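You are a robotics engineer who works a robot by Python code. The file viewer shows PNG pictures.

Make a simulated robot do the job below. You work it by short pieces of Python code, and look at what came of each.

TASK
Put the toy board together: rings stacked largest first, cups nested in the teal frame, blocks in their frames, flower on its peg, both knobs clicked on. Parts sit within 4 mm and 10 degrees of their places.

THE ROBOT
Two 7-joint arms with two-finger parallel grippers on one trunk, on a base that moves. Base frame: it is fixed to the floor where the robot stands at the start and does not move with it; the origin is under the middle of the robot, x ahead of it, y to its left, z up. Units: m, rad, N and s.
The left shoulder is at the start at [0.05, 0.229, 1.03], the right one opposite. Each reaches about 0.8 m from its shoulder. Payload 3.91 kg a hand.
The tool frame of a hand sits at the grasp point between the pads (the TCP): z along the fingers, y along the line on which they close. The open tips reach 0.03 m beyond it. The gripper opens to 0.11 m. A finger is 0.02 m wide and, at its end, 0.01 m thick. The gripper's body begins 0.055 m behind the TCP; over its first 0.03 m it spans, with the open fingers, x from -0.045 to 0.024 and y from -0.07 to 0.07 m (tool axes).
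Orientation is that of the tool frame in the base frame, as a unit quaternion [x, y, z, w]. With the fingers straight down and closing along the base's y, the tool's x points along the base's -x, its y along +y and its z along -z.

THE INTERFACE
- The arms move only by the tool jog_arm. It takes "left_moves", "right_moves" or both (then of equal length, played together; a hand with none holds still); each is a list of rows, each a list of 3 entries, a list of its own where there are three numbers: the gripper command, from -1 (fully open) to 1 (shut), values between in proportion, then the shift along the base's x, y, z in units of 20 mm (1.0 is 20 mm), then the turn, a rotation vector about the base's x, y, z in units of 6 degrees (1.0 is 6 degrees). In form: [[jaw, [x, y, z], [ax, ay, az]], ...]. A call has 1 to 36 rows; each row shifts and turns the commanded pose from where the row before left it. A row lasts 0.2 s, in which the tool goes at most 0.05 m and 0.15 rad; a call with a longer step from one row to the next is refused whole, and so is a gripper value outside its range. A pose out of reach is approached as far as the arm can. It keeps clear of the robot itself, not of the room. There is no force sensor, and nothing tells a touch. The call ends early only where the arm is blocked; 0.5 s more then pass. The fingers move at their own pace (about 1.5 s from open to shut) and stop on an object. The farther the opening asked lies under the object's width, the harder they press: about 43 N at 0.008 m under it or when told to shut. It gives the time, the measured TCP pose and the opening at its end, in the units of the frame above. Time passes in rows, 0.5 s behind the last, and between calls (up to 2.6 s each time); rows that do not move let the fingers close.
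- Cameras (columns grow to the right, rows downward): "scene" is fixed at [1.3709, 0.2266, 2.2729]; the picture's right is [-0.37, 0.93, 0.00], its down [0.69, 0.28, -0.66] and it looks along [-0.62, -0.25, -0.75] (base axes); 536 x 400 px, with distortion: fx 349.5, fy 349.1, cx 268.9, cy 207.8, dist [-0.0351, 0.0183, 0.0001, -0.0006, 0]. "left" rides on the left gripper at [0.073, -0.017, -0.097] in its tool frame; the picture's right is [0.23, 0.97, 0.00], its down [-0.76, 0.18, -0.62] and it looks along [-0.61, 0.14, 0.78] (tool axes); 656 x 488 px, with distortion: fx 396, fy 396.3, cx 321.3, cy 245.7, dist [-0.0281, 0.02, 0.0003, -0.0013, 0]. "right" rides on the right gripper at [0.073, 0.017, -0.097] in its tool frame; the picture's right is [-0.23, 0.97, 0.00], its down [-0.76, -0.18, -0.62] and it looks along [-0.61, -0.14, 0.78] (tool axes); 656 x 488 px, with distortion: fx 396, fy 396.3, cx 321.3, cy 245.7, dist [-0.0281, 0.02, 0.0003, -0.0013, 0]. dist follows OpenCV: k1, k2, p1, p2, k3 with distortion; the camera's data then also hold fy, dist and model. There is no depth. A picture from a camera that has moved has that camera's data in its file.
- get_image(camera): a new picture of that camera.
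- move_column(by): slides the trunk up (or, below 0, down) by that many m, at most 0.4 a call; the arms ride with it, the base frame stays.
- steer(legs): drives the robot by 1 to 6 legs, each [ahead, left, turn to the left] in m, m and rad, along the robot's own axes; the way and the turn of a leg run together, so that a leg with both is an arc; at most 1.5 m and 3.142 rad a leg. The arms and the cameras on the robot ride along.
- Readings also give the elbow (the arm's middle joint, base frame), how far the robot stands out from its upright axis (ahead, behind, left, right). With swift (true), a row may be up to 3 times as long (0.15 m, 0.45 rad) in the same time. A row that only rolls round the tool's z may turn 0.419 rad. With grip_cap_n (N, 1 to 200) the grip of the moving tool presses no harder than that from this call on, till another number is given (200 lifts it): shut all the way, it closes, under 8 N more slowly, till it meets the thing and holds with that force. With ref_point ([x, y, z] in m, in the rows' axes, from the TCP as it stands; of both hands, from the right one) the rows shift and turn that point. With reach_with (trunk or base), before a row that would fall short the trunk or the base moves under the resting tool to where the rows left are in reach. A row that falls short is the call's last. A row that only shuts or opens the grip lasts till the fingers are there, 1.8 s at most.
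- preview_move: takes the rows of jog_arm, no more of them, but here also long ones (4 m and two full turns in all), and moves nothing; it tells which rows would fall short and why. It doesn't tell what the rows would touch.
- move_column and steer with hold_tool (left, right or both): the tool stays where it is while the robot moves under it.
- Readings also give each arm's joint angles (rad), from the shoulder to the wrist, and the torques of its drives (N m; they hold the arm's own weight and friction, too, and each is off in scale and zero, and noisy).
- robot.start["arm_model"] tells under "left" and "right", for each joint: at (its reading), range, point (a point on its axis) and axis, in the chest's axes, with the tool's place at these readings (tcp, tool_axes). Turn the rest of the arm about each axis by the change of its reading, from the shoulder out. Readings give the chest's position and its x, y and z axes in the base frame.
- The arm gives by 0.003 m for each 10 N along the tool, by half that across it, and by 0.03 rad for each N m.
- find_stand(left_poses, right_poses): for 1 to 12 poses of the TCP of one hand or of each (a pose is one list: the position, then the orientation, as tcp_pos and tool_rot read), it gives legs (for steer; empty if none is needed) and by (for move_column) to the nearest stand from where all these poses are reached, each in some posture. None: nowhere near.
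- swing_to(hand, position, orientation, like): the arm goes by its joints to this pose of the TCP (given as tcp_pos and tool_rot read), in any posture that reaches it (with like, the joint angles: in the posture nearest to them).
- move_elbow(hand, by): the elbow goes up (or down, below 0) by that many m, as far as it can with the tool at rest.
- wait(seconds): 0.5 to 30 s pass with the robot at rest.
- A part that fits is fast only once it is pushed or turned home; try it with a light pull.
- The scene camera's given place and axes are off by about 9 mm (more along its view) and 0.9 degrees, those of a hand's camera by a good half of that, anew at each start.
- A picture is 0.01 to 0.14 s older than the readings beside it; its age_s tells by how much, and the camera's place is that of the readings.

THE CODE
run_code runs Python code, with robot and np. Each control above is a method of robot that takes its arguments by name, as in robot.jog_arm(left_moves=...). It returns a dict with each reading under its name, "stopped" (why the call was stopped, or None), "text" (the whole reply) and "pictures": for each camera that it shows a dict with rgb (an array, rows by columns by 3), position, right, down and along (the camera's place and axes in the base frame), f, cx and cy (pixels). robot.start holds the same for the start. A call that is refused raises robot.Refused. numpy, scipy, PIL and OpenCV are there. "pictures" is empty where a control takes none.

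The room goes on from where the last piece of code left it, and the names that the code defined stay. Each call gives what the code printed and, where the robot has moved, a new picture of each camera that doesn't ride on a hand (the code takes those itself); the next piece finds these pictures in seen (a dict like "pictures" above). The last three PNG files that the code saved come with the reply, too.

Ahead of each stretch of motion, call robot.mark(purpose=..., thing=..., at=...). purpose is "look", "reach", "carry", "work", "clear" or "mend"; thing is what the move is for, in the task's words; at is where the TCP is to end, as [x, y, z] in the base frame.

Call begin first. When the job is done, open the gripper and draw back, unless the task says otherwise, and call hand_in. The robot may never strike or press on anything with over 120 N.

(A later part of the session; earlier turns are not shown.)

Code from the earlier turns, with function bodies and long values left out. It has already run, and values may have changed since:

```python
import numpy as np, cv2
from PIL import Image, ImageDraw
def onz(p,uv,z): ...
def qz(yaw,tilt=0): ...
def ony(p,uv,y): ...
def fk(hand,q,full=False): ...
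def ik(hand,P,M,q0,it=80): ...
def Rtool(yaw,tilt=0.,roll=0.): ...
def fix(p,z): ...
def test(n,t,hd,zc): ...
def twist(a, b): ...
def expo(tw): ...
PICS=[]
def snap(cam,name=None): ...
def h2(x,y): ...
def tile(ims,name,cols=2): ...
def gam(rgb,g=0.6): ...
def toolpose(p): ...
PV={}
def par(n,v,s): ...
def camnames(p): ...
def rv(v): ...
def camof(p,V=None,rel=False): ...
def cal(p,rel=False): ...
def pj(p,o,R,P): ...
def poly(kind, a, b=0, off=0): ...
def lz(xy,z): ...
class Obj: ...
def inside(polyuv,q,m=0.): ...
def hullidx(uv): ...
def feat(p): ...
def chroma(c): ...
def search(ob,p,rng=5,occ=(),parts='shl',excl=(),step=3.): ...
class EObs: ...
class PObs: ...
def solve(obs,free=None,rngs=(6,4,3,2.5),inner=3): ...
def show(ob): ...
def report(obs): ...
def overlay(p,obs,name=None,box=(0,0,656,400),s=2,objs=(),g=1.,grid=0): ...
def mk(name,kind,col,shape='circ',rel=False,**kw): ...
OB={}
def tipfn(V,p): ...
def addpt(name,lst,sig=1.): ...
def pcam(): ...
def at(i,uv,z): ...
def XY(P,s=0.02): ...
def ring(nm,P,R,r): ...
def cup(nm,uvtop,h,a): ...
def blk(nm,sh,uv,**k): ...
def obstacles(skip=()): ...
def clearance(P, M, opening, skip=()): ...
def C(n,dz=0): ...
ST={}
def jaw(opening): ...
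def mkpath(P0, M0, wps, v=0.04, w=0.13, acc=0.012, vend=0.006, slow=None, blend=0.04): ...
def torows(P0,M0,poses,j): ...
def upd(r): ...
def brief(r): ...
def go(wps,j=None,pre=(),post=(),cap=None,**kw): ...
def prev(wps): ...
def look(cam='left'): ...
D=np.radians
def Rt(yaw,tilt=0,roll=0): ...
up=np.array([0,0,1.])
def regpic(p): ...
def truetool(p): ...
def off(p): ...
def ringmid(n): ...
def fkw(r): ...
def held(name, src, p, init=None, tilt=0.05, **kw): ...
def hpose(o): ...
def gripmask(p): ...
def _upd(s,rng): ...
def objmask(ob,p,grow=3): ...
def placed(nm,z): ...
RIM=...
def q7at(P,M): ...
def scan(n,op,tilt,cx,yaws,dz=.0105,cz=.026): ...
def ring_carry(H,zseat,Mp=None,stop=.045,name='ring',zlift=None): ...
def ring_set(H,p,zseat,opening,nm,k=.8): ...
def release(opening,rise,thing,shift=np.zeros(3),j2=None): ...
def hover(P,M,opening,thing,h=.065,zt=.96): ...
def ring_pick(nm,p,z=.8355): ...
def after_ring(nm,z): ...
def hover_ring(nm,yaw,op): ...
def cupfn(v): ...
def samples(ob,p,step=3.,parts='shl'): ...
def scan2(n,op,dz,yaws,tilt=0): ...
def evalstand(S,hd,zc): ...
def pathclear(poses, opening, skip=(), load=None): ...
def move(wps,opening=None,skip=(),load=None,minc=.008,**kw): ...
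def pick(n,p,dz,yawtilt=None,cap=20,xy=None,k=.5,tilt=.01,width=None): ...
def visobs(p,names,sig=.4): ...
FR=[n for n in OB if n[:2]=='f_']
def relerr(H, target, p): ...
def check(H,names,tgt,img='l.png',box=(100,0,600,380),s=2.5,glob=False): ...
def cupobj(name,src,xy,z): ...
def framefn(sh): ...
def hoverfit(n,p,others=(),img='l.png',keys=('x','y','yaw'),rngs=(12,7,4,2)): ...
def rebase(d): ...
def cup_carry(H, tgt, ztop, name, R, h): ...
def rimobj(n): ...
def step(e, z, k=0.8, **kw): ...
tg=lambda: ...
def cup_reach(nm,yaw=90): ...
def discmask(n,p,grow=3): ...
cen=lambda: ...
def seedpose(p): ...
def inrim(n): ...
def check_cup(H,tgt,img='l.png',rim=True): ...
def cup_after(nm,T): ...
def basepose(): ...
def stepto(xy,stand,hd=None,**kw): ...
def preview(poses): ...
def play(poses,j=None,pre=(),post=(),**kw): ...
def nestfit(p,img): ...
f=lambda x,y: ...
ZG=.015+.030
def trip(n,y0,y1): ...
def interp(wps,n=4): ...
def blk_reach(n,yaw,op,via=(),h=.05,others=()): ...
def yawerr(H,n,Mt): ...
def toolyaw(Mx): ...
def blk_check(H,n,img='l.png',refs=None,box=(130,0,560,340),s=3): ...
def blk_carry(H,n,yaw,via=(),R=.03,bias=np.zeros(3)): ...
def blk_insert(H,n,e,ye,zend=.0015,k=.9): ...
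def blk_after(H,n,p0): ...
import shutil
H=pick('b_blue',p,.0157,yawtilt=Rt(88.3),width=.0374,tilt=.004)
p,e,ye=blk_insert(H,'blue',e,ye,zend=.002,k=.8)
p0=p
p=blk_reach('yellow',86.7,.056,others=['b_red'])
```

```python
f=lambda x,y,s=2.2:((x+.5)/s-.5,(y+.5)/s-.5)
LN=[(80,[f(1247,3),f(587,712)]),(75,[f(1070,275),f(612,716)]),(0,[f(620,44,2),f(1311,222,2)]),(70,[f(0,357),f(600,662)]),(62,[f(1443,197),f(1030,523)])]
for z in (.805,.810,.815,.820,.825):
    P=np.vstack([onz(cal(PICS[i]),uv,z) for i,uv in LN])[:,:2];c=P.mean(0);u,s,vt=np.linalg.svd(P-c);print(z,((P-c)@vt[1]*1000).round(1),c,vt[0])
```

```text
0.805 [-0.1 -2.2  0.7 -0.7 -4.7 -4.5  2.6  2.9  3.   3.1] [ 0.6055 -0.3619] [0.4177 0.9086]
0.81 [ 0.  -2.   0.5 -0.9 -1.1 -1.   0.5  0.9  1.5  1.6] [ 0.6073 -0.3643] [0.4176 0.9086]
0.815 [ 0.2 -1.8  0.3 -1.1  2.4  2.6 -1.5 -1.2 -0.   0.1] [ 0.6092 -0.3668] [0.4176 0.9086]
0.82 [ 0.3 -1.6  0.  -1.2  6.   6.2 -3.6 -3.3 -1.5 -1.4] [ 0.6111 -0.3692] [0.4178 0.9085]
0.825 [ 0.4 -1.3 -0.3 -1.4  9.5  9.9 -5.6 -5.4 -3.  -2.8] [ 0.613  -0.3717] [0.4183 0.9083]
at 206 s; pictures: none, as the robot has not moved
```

```python
RIM[4]=(np.array([.608,-.3655])+.34*np.array([.4176,.9086]),np.array([.608,-.3655])-.18*np.array([.4176,.9086]))
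H=pick('b_yellow',p,.0172,yawtilt=Rt(86.2),width=.0414,tilt=.004)
p,e,ye=blk_carry(H,'yellow',93.1,R=.024,bias=np.array([-.001,0,0]))
```

```text
clear (0.008, 'rim', 4, 5)
t 209.1 stopped None tcp [ 0.6363 -0.4097  0.8492] err mm [-0.1 -0.7  1.3] deg [ 0.09  0.24 -0.17] open 0.0415 q [1.005, 2.033, -1.389, 1.216, -1.223, 1.356, -1.782] tq [0.26, 8.95, 3.86, -3.33, -0.25, -0.22, -0.07] elbow [0.3487, -0.4707, 1.0983] chest [0.0601, -0.8989, 1.0309]
pic 81 tcp [ 0.6351 -0.4084  0.8494]
hb_yellow x=-0.8(0.2) y=0.3(0.2) z=-46.6(0.3) h=30.7(0.1) a=20.7(0.1) yaw=-60.9(0.7) rx=-0.2(0.2) ry=0.1(0.2)
hb_yellow@81 n160 0.20
clear (0.0098, 'f_yellow', 17, 18)
t 213.3 stopped None tcp [ 0.4896 -0.8569  0.8821] err mm [-1.2 -0.8  0.7] deg [ 0.08 -0.08  0.01] open 0.0414 q [0.855, 1.344, -0.609, 2.354, -1.494, 1.859, 0.136] tq [7.33, 6.31, 3.93, -1.31, -0.25, -0.36, -0.1] elbow [0.4874, -0.5665, 0.9865] chest [0.0597, -0.8992, 1.027]
pic 82 tcp [ 0.4903 -0.8561  0.8816]
hb_yellow@82 n161 0.23 | f_blue@82 n17 0.99 | f_green@82 n36 0.16 | f_yellow@82 n110 0.31 | f_purple@82 n95 0.57
part - place, mm [-0.1 -2.8 22.1] yaw 0.5 off [-0.6  2.4  0.4] dpose [ 0.  -1.8 -0.6]
at 213 s; pictures: scene, r.png, l.png
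```

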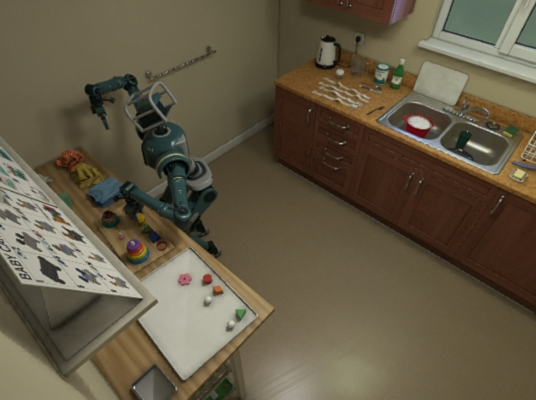

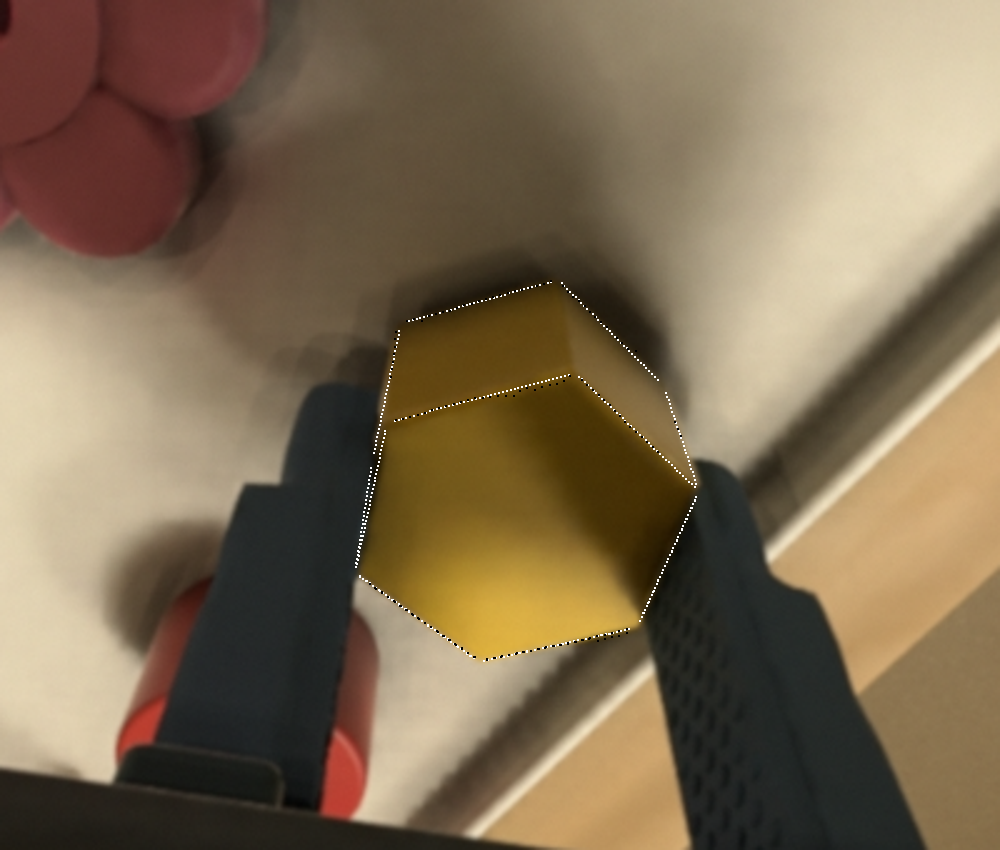

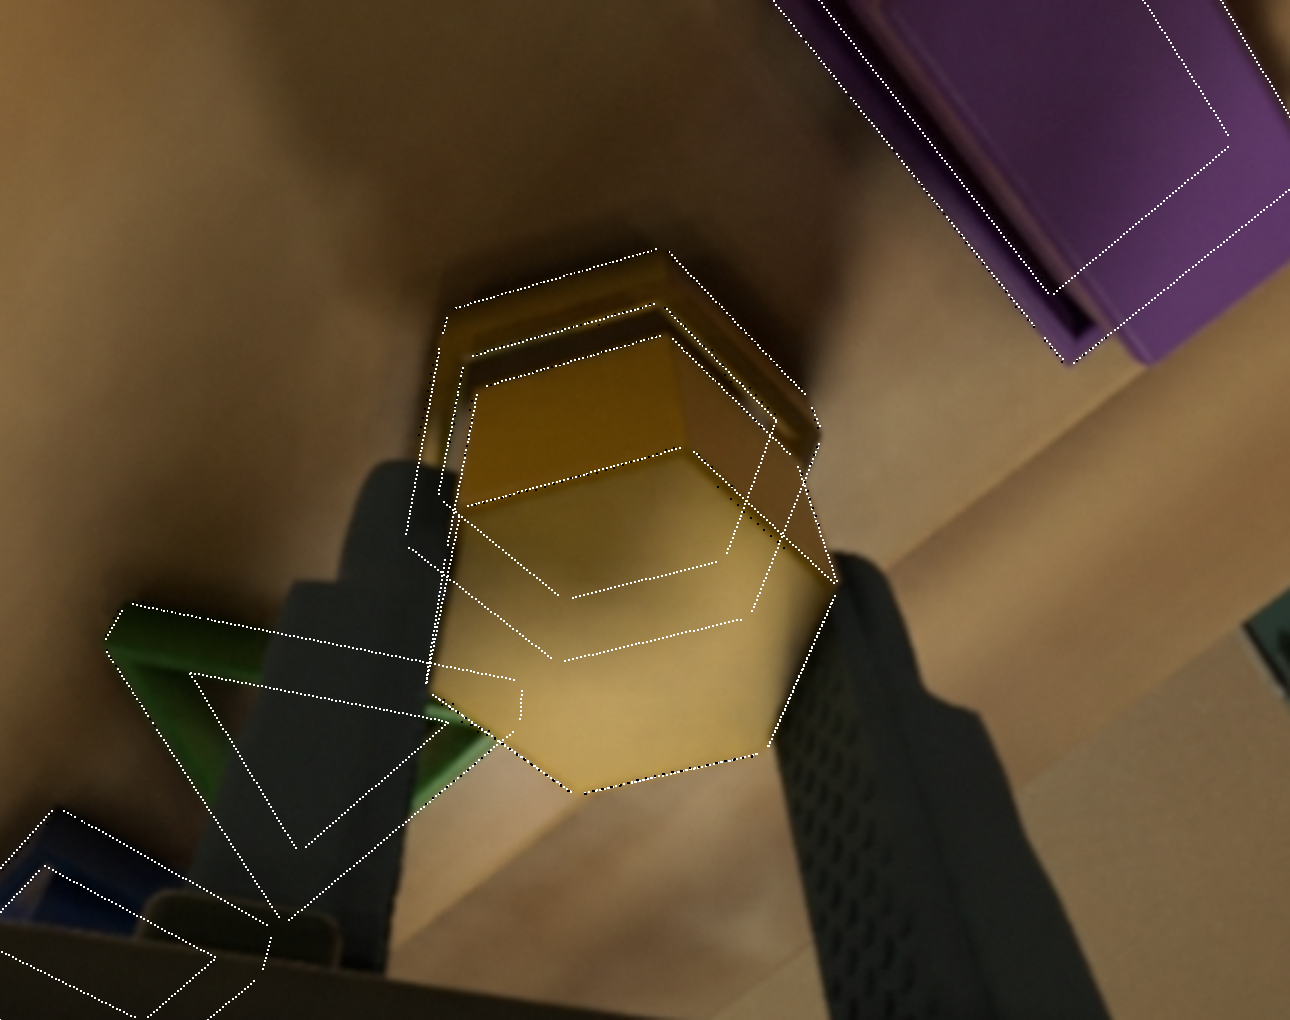

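```python
p,e,ye=blk_insert(H,'yellow',e,ye,zend=.0018,k=.8);assert e[2]<.004
p0=p
release(.054,.05,'yellow block')
p=blk_after(H,'yellow',p0)
for yaw in (33,57,93,123,147,-33): print(yaw,clearance(C('b_orange',ZG),Rt(yaw),.044,['b_orange']),end='; ')
print();print(np.degrees(np.arctan2(17.3,26.7)))
for yaw in range(0,180,20): print(yaw,clearance(C('b_red',ZG+.0015),Rt(yaw),.055,['b_red']),end='; ')
```

```text
t 214.5 stopped None tcp [ 0.4904 -0.8558  0.8621] err mm [-0.5 -2.   1. ] deg [ 0.08 -0.08  0.01] open 0.0414 q [0.792, 1.379, -0.632, 2.365, -1.545, 1.785, 0.112] tq [7.32, 5.83, 3.43, -1.06, -0.3, -0.11, -0.02] elbow [0.4845, -0.5624, 0.9903] chest [0.0596, -0.8992, 1.027]
pic 83 tcp [ 0.4922 -0.8544  0.8633]
hb_yellow@83 n130 0.52 | f_green@83 n48 0.23 | f_yellow@83 n62 0.20 | f_purple@83 n103 1.30
part - place, mm [ 0.5 -0.1  2.8] yaw 0.9 off [-1.1  2.2 -0.7] dpose [-1.3 -1.1 -1.5]
t 216.0 stopped None tcp [ 0.4895 -0.8536  0.9135] err mm [-1.4  0.2  2.4] deg [-0.08 -0.08  0.09] open 0.0542 q [0.918, 1.323, -0.555, 2.339, -1.414, 1.944, 0.155] tq [8.04, 5.16, 3.46, -2.41, -0.25, -0.14, -0.07] elbow [0.495, -0.5769, 0.991] chest [0.0602, -0.9009, 1.0298]
pic 84 tcp [ 0.49   -0.8538  0.9132]
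f_green@84 n74 0.26 | f_yellow@84 n69 0.35 | f_purple@84 n64 0.40 | p_yellow@84 n98 0.67
yellow from its place, mm [0.3 0.6 0. ] yaw 1.9
33 (np.float64(0.0176), 'k2'); 57 (np.float64(0.0083), 'k2'); 93 (np.float64(0.008400000000000001), 'k2'); 123 (np.float64(0.0222), 'k2'); 147 (np.float64(0.019), 'b_red'); -33 (np.float64(0.019), 'b_red'); 
32.94081931053814
0 (np.float64(0.0198), 'b_orange'); 20 (np.float64(0.0232), 'rim'); 40 (np.float64(0.018699999999999998), 'rim'); 60 (np.float64(0.0185), 'rim'); 80 (np.float64(0.018), 'rim'); 100 (np.float64(0.020300000000000002), 'rim'); 120 (np.float64(0.016300000000000002), 'b_orange'); 140 (np.float64(0.0127), 'b_orange'); 160 (np.float64(0.012199999999999999), 'b_orange');
at 216 s; pictures: scene, r.png, l.png
```

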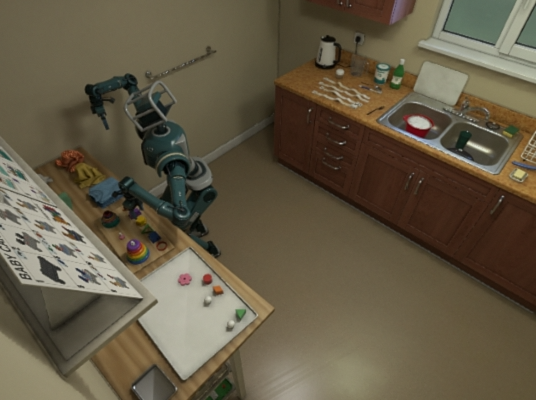

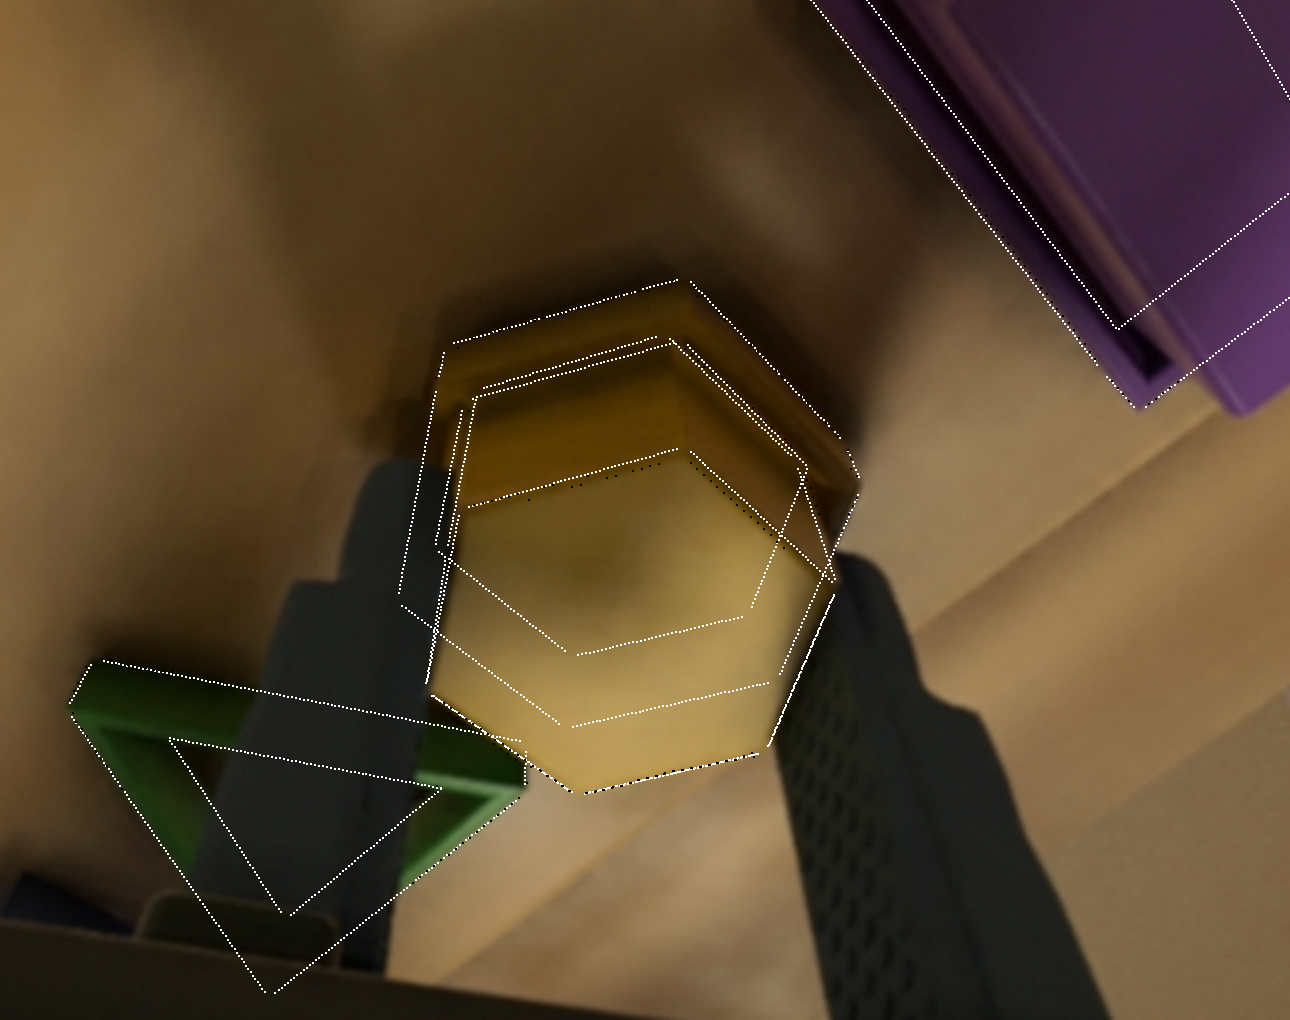

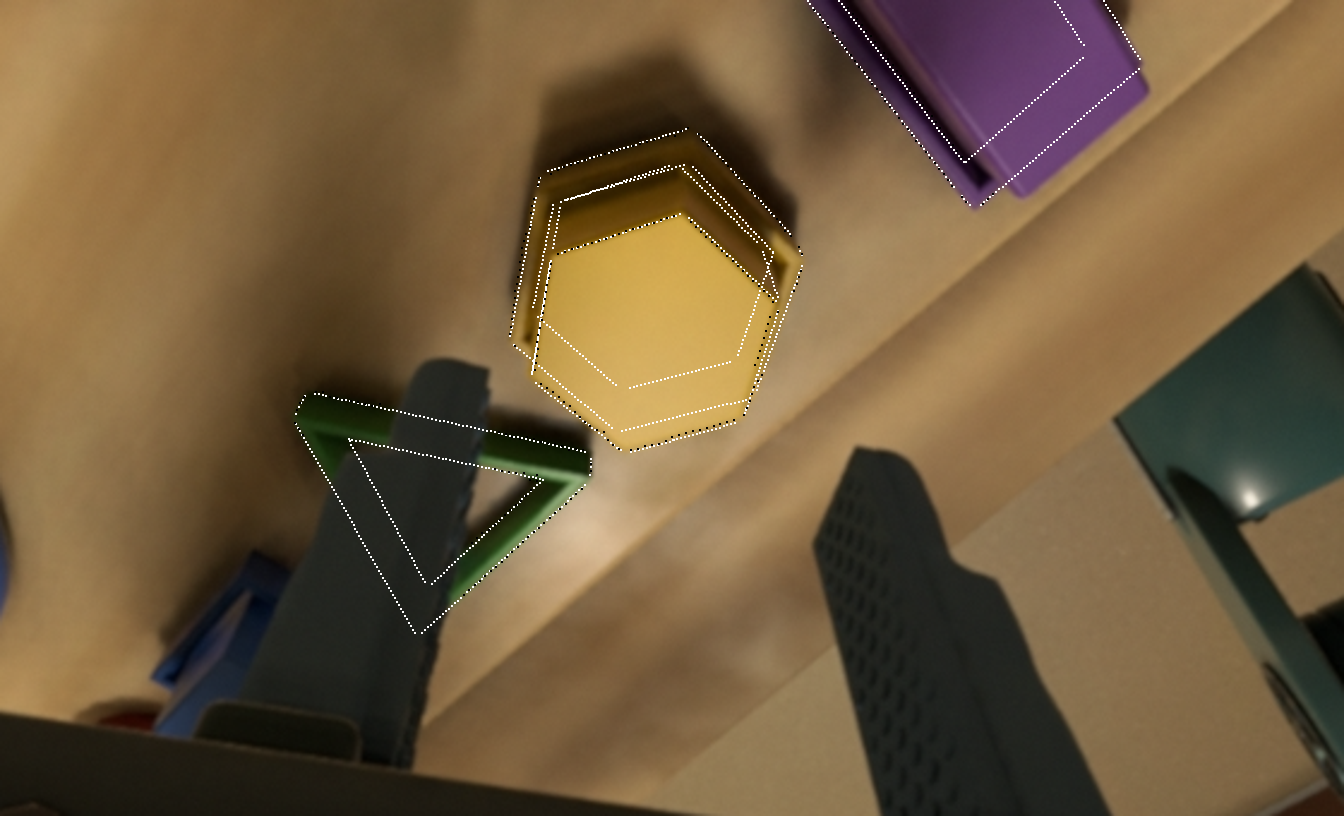

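```python
import inspect
Image.fromarray(PICS[-1]['rgb']).save('a.png')
sc=robot.get_image(camera='scene')['pictures']['scene']['rgb'];Image.fromarray(sc).resize((1608,1200),Image.BICUBIC).save('b.png')
print(ST['r']['text'])
print(basepose())
for n in ['b_red','b_orange','b_green','flower0','k1','k2','cone','peg']: print(n,{k:round(float(v),4) for k,v in OB[n].vals().items()})
print([n for n,l in obstacles(())])
```

```text
time: 216.0
left_tcp_pos: [0.4895, -0.8536, 0.9135]
left_tool_rot: [0.732, -0.682, 0.001, 0.0]
left_opening: 0.0542
left_joint angles: [0.918, 1.323, -0.555, 2.339, -1.414, 1.944, 0.155]
left_joint torques: [8.04, 5.16, 3.46, -2.41, -0.25, -0.14, -0.07]
left_elbow: [0.495, -0.5769, 0.991]
right_tcp_pos: [0.0853, -1.315, 1.1069]
right_tool_rot: [0.338, 0.941, -0.001, -0.001]
right_opening: 0.1099
right_joint angles: [-0.005, 2.121, 0.681, 2.0, -0.763, 1.841, -2.395]
right_joint torques: [4.82, 6.66, 3.77, -3.22, 0.07, 0.12, -0.01]
right_elbow: [-0.1988, -1.3155, 1.2013]
left joints allow a turn about the tool's z of: [3.142, -2.793]
trunk travel left (down, up): [-0.249, 0.254]
robot x, y, heading: [0.0582, -0.9005, -0.687]
stands out: [0.392, 0.295, 0.596, 0.561]
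chest position: [0.0602, -0.9009, 1.0298]
chest axes: [[0.7712, -0.6366, -0.0001], [0.6366, 0.7712, 0.0], [0.0001, 0.0, 1.0]]
[ 0.0602 -0.9009 -0.6901]
b_red {'x': 0.675, 'y': -0.3544, 'z': 0.8028, 'h': 0.0307, 'a': 0.0205}
b_orange {'x': 0.7064, 'y': -0.2827, 'z': 0.8028, 'h': 0.0307, 'a': 0.0267, 'b': 0.0173, 'yaw': 1.5636}
b_green {'x': 0.774, 'y': -0.1381, 'z': 0.8028, 'h': 0.0307, 'a': 0.0135, 'yaw': 0.3727}
flower0 {'x': 0.7071, 'y': -0.4584, 'z': 0.8028, 'h': 0.014, 'a': 0.034}
k1 {'x': 0.8359, 'y': -0.1548, 'z': 0.8028, 'h': 0.035, 'a': 0.017}
k2 {'x': 0.7691, 'y': -0.3002, 'z': 0.8028, 'h': 0.035, 'a': 0.017}
cone {'x': 0.6794, 'y': -0.7429, 'z': 0.8127, 'r0': 0.022, 'r1': 0.0089, 'r2': 0.0048, 'h': 0.1058, 'h2': 0.1168}
peg {'x': 0.6165, 'y': -0.8902, 'z': 0.8127, 'r0': 0.0137, 'r1': 0.0137, 'r2': 0.0047, 'h': 0.0118, 'h2': 0.0373}
['f_red', 'f_red', 'f_red', 'f_red', 'f_red', 'f_blue', 'f_blue', 'f_blue', 'f_blue', 'f_blue', 'f_green', 'f_green', 'f_green', 'f_green', 'f_green', 'f_yellow', 'f_yellow', 'f_yellow', 'f_yellow', 'f_yellow', 'f_purple', 'f_purple', 'f_purple', 'f_purple', 'f_purple', 'f_orange', 'f_orange', 'f_orange', 'f_orange', 'f_orange', 'f_teal', 'f_teal', 'f_teal', 'f_teal', 'f_teal', 'cone', 'cone', 'cone', 'cone', 'peg', 'peg', 'peg', 'peg', 'b_red', 'b_red', 'b_orange', 'b_orange', 's_blue', 'k2', 'k2', 'k1', 'k1', 'b_green', 'b_green', 'flower0', 'flower0', 's_green', 's_yellow', 's_orange', 's_red', 's_purple', 'n_teal', 'n_teal', 'n_teal', 'n_pink', 'n_pink', 'n_pink', 'n_yellow', 'n_yellow', 'n_yellow', 'n_blue', 'n_blue', 'n_blue', 'n_red', 'n_red', 'n_red', 'p_purple', 'p_purple', 'p_blue', 'p_blue', 'p_yellow', 'p_yellow', 'rim', 'rim', 'rim', 'rim', 'rim']
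at 216 s; pictures: a.png, b.png
```

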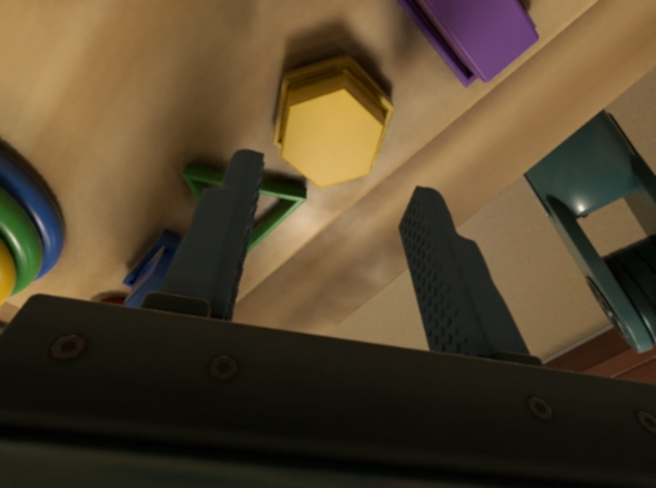

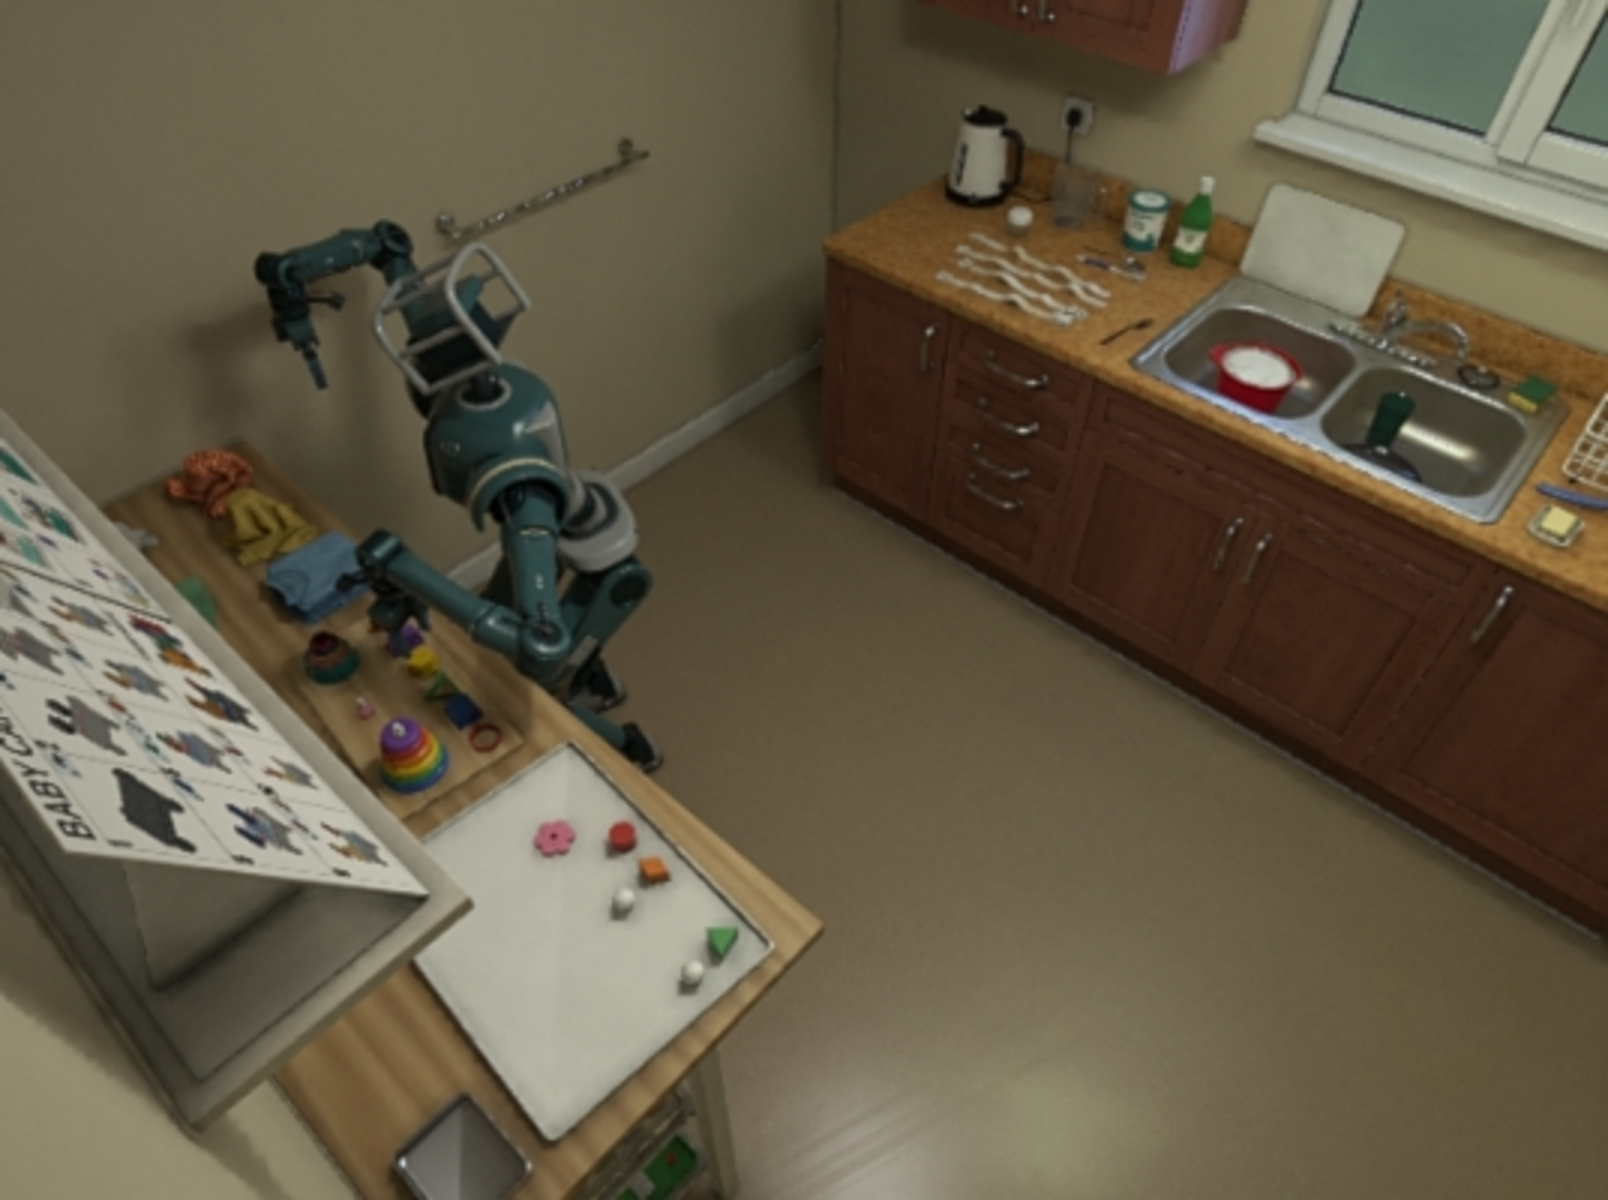

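```python
Dd=np.array([.215,-.633,0])-np.r_[basepose()[:2],0]
print(Dd, pathclear([(ST['P']+Dd*t,ST['M']) for t in np.linspace(0,1,20)],.055))
def sh(w,dz=0): return [(P-Dd-up*dz,Mx) for P,Mx in w]
for dz in (0,.08):
  for n,y0,y1 in (('red',93,93),('orange',122.5,186),('orange',56.7,120),('green',111.4,63.1),('green',51.4,123.1)):
    w=interp(sh(trip(n,y0,y1),dz))
    print(dz,n,y0,y1,len(w),preview(w))
for y in (51.4,111.4,171.4):
    for k in range(3):
        a=PV['b_green.yaw']+k*2*np.pi/3
        if abs(np.sin(a-D(y+90)))<.1:
            P=C('b_green',ZG)+.00675*np.array([np.cos(a),np.sin(a),0]);print(y,clearance(P,Rt(y),.058,['b_green']))
```

```text
[0.1548 0.2679 0.    ] (0.0311, 's_orange', 11, 20)
0 red 93 93 9 True
0 orange 122.5 186 15 True
0 orange 56.7 120 15 True
0 green 111.4 63.1 16 True
0 green 51.4 123.1 16 True
0.08 red 93 93 9 True
left hand would fall short: row 8, 9, 10, 11, 12 (row 8: joint 4 at its end (1 is at the shoulder); short by 0.068 m and 0.105 rad; another posture of the arm reaches the last pose; with reach_with the robot looks for a place from which the rows are in reach)
0.08 orange 122.5 186 15 False
left hand would fall short: row 8, 9, 10, 11, 12 (row 8: joint 4 at its end (1 is at the shoulder); short by 0.068 m and 0.105 rad; another posture of the arm reaches the last pose; with reach_with the robot looks for a place from which the rows are in reach)
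0.08 orange 56.7 120 15 False
0.08 green 111.4 63.1 16 True
0.08 green 51.4 123.1 16 True
51.4 (np.float64(0.008199999999999999), 'k1')
111.4 (np.float64(0.011300000000000001), 'k1')
171.4 (np.float64(0.029), 'rim')
at 216 s; pictures: scene
```

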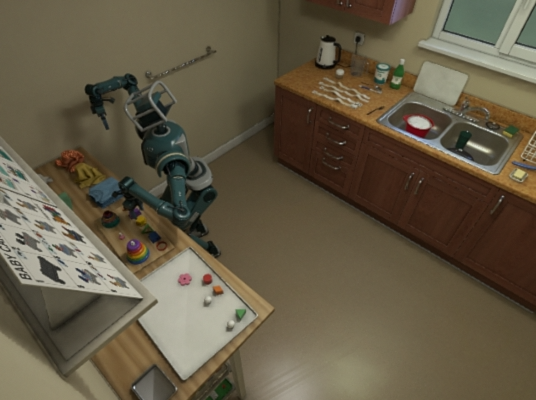

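```python
robot.mark(purpose='reach',thing='orange block',at=C('b_orange',ZG).tolist())
p=stepto([.205,-.623],'D')
print(ST['P'],ST['mP'],ST['r']['left_joint angles'])
print([k for k in PV if k.startswith('sD') or k.startswith('sC')], camnames(p))
overlay(p,[],'l.png',box=(0,0,656,400),s=2.2,objs=[OB[n] for n in ['f_red','b_red','flower0','b_orange','k2','p_blue']])
```

```text
t 219.4 stopped None tcp [ 0.6409 -0.5744  0.9129] err mm [0. 0. 0.] deg [ 0.  0. -0.] open 0.0542 q [0.918, 1.323, -0.555, 2.339, -1.414, 1.944, 0.155] tq [8.17, 4.86, 3.3, -1.94, -0.27, -0.15, -0.08] elbow [0.6473, -0.2942, 0.992] chest [0.2089, -0.6182, 1.0302]
[ 0.2089 -0.6182 -0.6972]
pic 85 tcp [ 0.6393 -0.5741  0.9135]
[ 0.6401 -0.5743  0.9132] [ 0.6409 -0.5744  0.9129] [0.918, 1.323, -0.555, 2.339, -1.414, 1.944, 0.155]
['sC_0', 'sC_1', 'sC_2', 'sD_0', 'sD_1', 'sD_2'] ['L0', 'L1', 'L2', 'L3', 'L4', 'L5', 'p85_0', 'p85_1', 'p85_2', 'p85_3', 'p85_4', 'p85_5', 'sD_0', 'sD_1', 'sD_2']
at 219 s; pictures: scene, l.png
```

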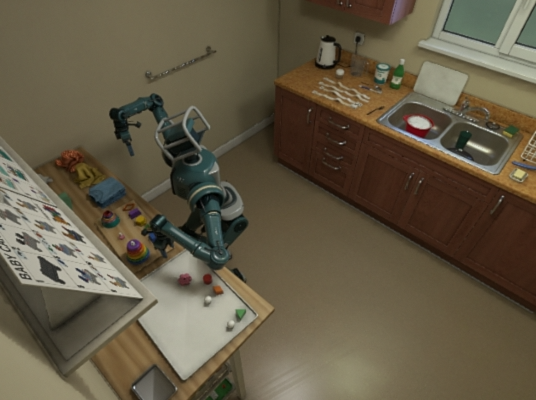

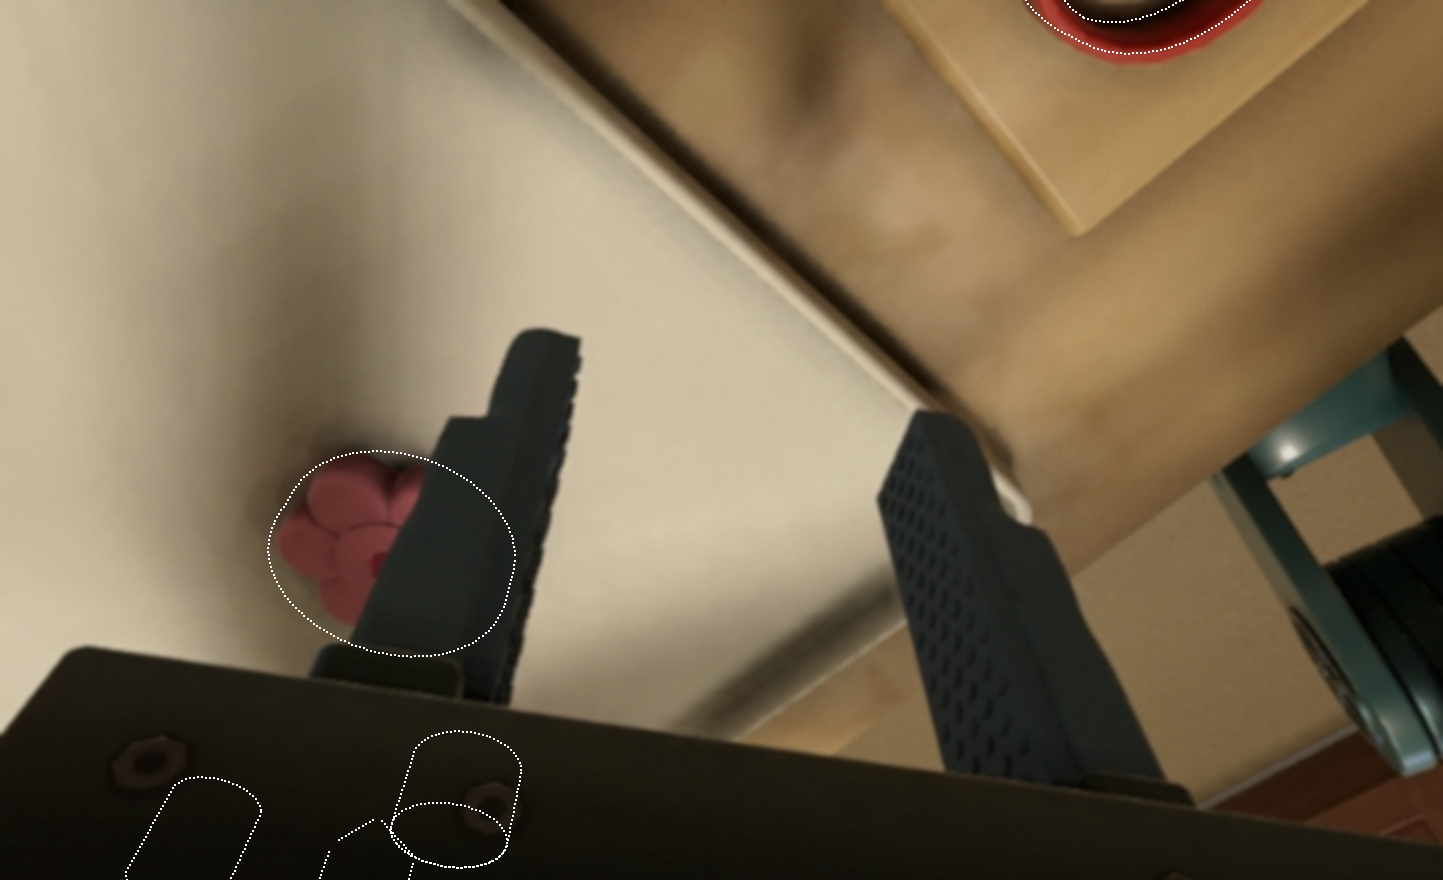

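```python
Mx=Rt(122.5);P=C('b_orange',ZG);robot.mark(purpose='reach',thing='orange block',at=P.tolist())
move([(np.r_[P[:2]+[-.004,-.02],.925],Mx),(P+up*.05,Mx)],.05,blend=[.03],minc=.018)
p=look();seedpose(p);hoverfit('b_orange',p,['b_red'],rngs=(10,6,3,2))
```

```text
clear (0.0366, 'b_orange', 10, 11)
t 222.0 stopped None tcp [ 0.7049 -0.282   0.8991] err mm [-1.5  0.7  1.3] deg [ 0.05 -0.16  0.01] open 0.0505 q [1.0, 2.316, -1.187, 1.976, -1.244, 1.375, -0.604] tq [-0.37, 7.66, 4.46, -3.15, -0.35, -0.28, -0.02] elbow [0.4261, -0.1857, 1.1404] chest [0.2102, -0.6172, 1.0283]
pic 86 tcp [ 0.7061 -0.2826  0.898 ]
b_orange@86 n186 0.43 | b_red@86 n233 0.25
b_orange  x=706.8(0.1) y=-282.0(0.2) z=802.8(0.4) h=30.7(0.1) a=26.7(0.2) b=17.3(0.2) yaw=89.6(0.5)
b_red     x=673.6(0.1) y=-354.1(0.1) z=802.8(0.4) h=30.7(0.1) a=20.5(0.1)
off [ 0.0008 -0.0004 -0.0007]
at 222 s; pictures: scene, l.png
```

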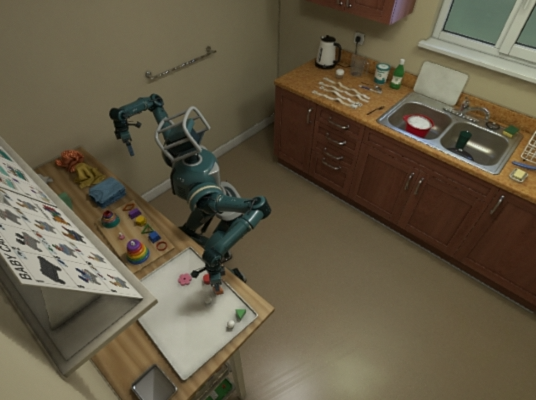

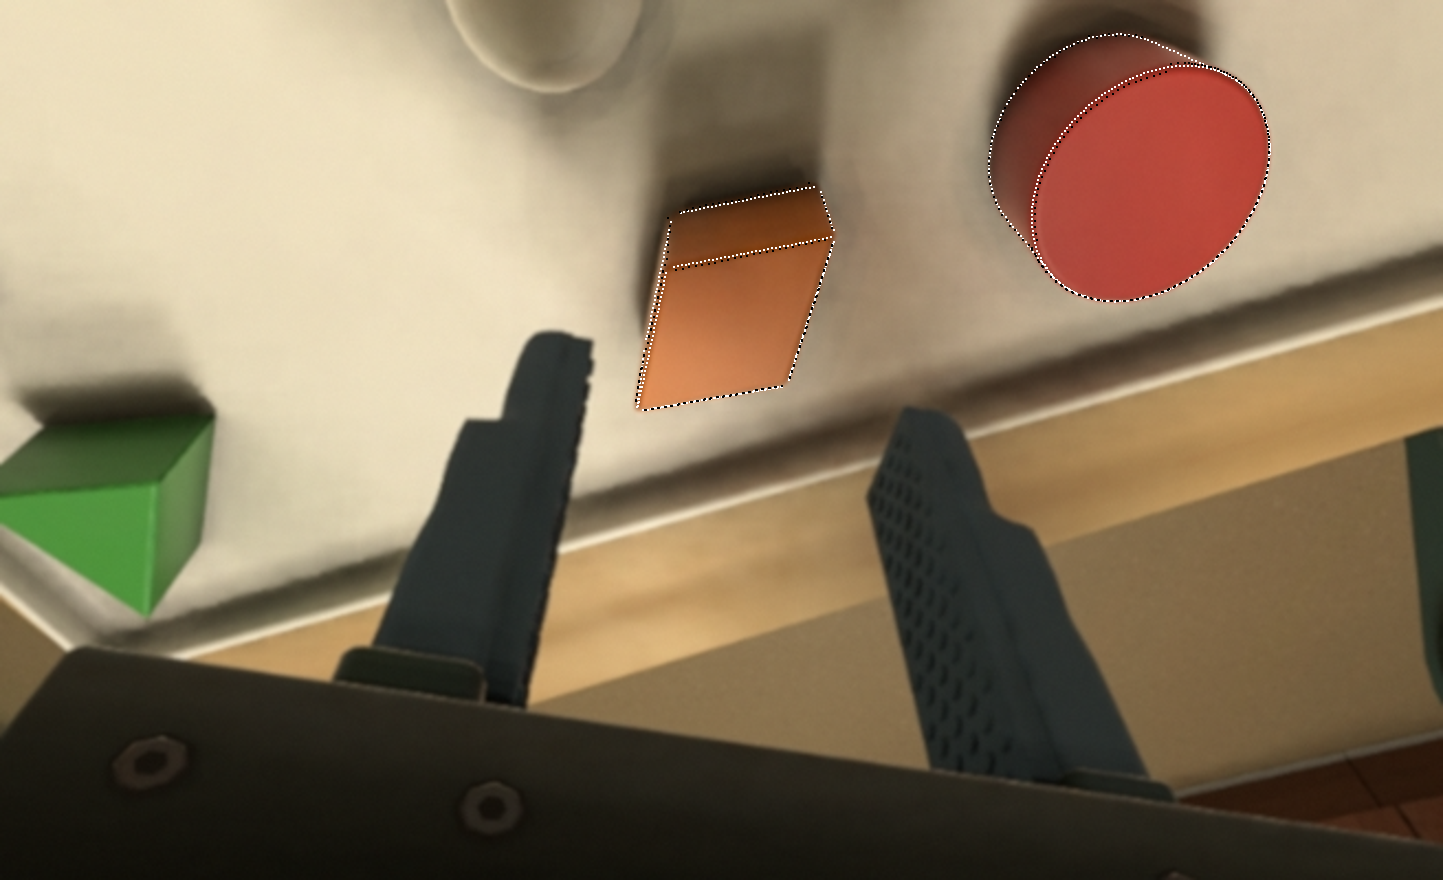

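```python
H=pick('b_orange',p,.0165,yawtilt=Rt(122.5),width=.029,tilt=.004)
b,Rb=hpose(H);print(b)
for y in (186,):
    M1=Rt(y);print(yawerr(H,'orange',M1));F=C('f_orange',ZG)
    via=[(np.array([.635,-.58,.915]),Rt(150))]
    print(preview(interp([(np.r_[ST['P'][:2],.915],ST['M'])]+via+[(F+up*.065,M1),(F,M1)])), clearance(F,M1,.044,['f_orange']))
```

```text
clear (0.0222, 'k2', 2, 5)
t 225.0 stopped None tcp [ 0.7078 -0.283   0.8506] err mm [ 0.6 -0.8  2.3] deg [ 0.05 -0.16  0.11] open 0.0295 q [1.016, 2.265, -1.332, 1.99, -1.328, 1.251, -0.576] tq [-0.14, 7.22, 4.34, -2.81, -0.28, -0.27, -0.07] elbow [0.4379, -0.1818, 1.1288] chest [0.2102, -0.6173, 1.0287]
pic 87 tcp [ 0.7065 -0.2833  0.8501]
hb_orange x=1.0(0.3) y=0.2(0.3) z=-47.0(0.5) h=30.7(0.1) a=26.7(0.2) b=17.3(0.2) yaw=-33.2(0.6) rx=0.0(0.2) ry=0.0(0.2)
hb_orange@87 n126 0.28
[-0.001   0.0002  0.047 ]
-0.9427891985044425
True (np.float64(0.0224), 'f_purple')
at 225 s; pictures: scene, r.png
```

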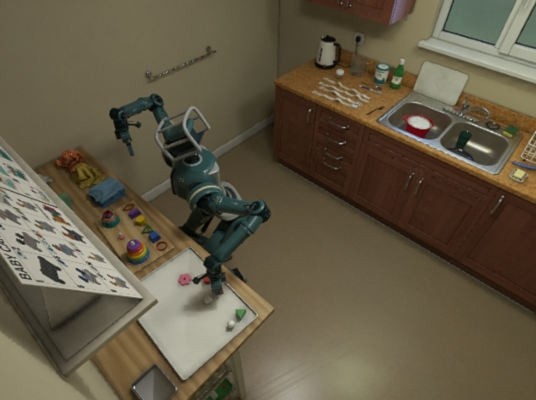

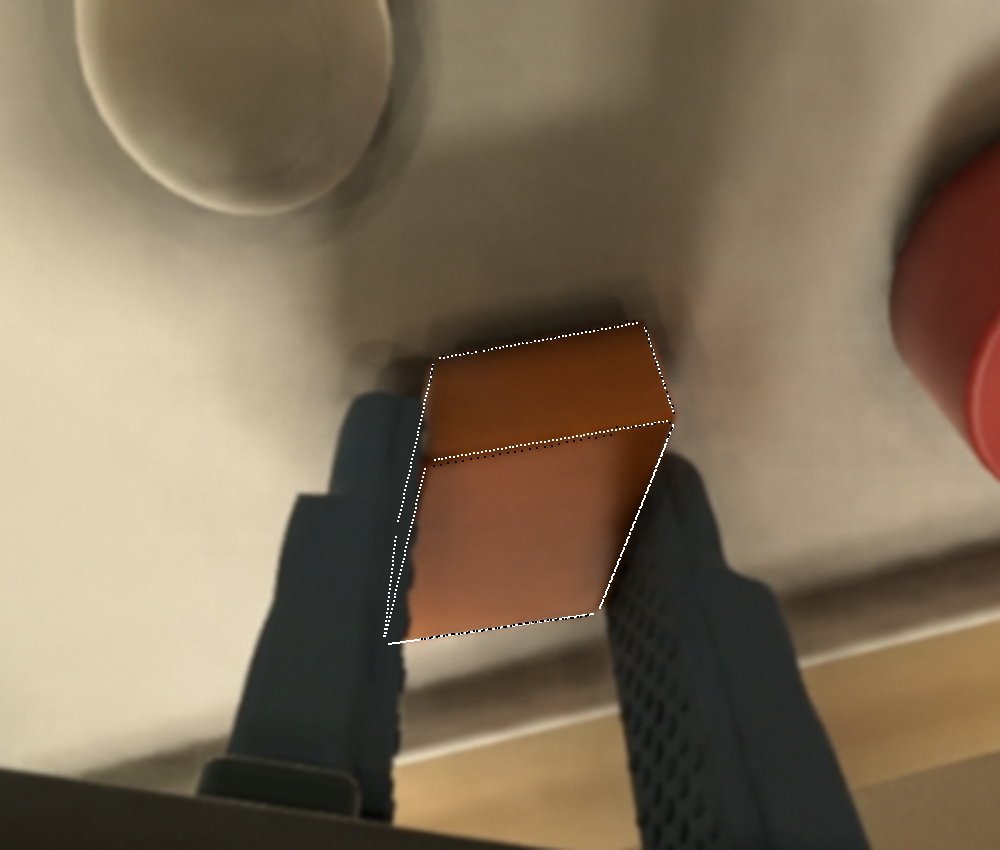

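```python
p,e,ye=blk_carry(H,'orange',186,via=[(np.array([.635,-.58,.918]),Rt(150))],R=.028)
def refit_stand(p,H,n,refs=None,st='sD'):
    new=visobs(p,refs or [f for f in FR if f!='f_teal']+['peg'],.6)
    seedpose(p)
    solve(new,free=lambda m:m.startswith('p%d_'%p['id']) or m.startswith(st),rngs=(7,4,2));report(new)
    print([round(PV[st+'_%d'%i]*1000,1) for i in range(3)],'dpose',(np.array([PV[m] for m in camnames(p)[6:12]])*1000).round(1))
    e=relerr(H,C('f_'+n),p);ye=yawerr(H,n,truetool(p)[1]);print('part - place',(e*1000).round(1),round(ye,1),'off',(off(p)*1000).round(1));overlay(p,new+[EObs(H,p,.5)],'r.png',box=(0,0,656,400),s=2.2);return e,ye
e,ye=refit_stand(p,H,'orange')
```

```text
clear (0.0098, 'f_orange', 24, 25)
t 230.6 stopped None tcp [ 0.4271 -0.9879  0.884 ] err mm [-0.7 -2.9  2.2] deg [-0.12  0.11  0.17] open 0.0295 q [1.642, -0.19, -1.517, 1.258, -1.517, 1.627, 2.272] tq [14.14, 0.93, 4.64, -1.66, -0.37, -0.24, -0.08] elbow [0.574, -0.727, 1.0535] chest [0.21, -0.6162, 1.0321]
pic 88 tcp [ 0.4264 -0.9887  0.8823]
hb_orange@88 n125 0.28 | f_purple@88 n42 0.45 | f_orange@88 n103 0.25
part - place, mm [-0.  -2.4 22.6] yaw 0.2 off [-0.1  2.5 -1.1] dpose [1.5 1.2 0.5]
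f_purple@88 n38 0.39 | f_orange@88 n104 0.29
[np.float64(1.0), np.float64(0.8), np.float64(0.1)] dpose [ 0.6  0.5  0.8 -0.2 -0.  -0.2]
part - place [ 0.1 -2.4 22.9] 0.2 off [-0.2  2.4 -1.4]
at 231 s; pictures: scene, l.png, r.png
```

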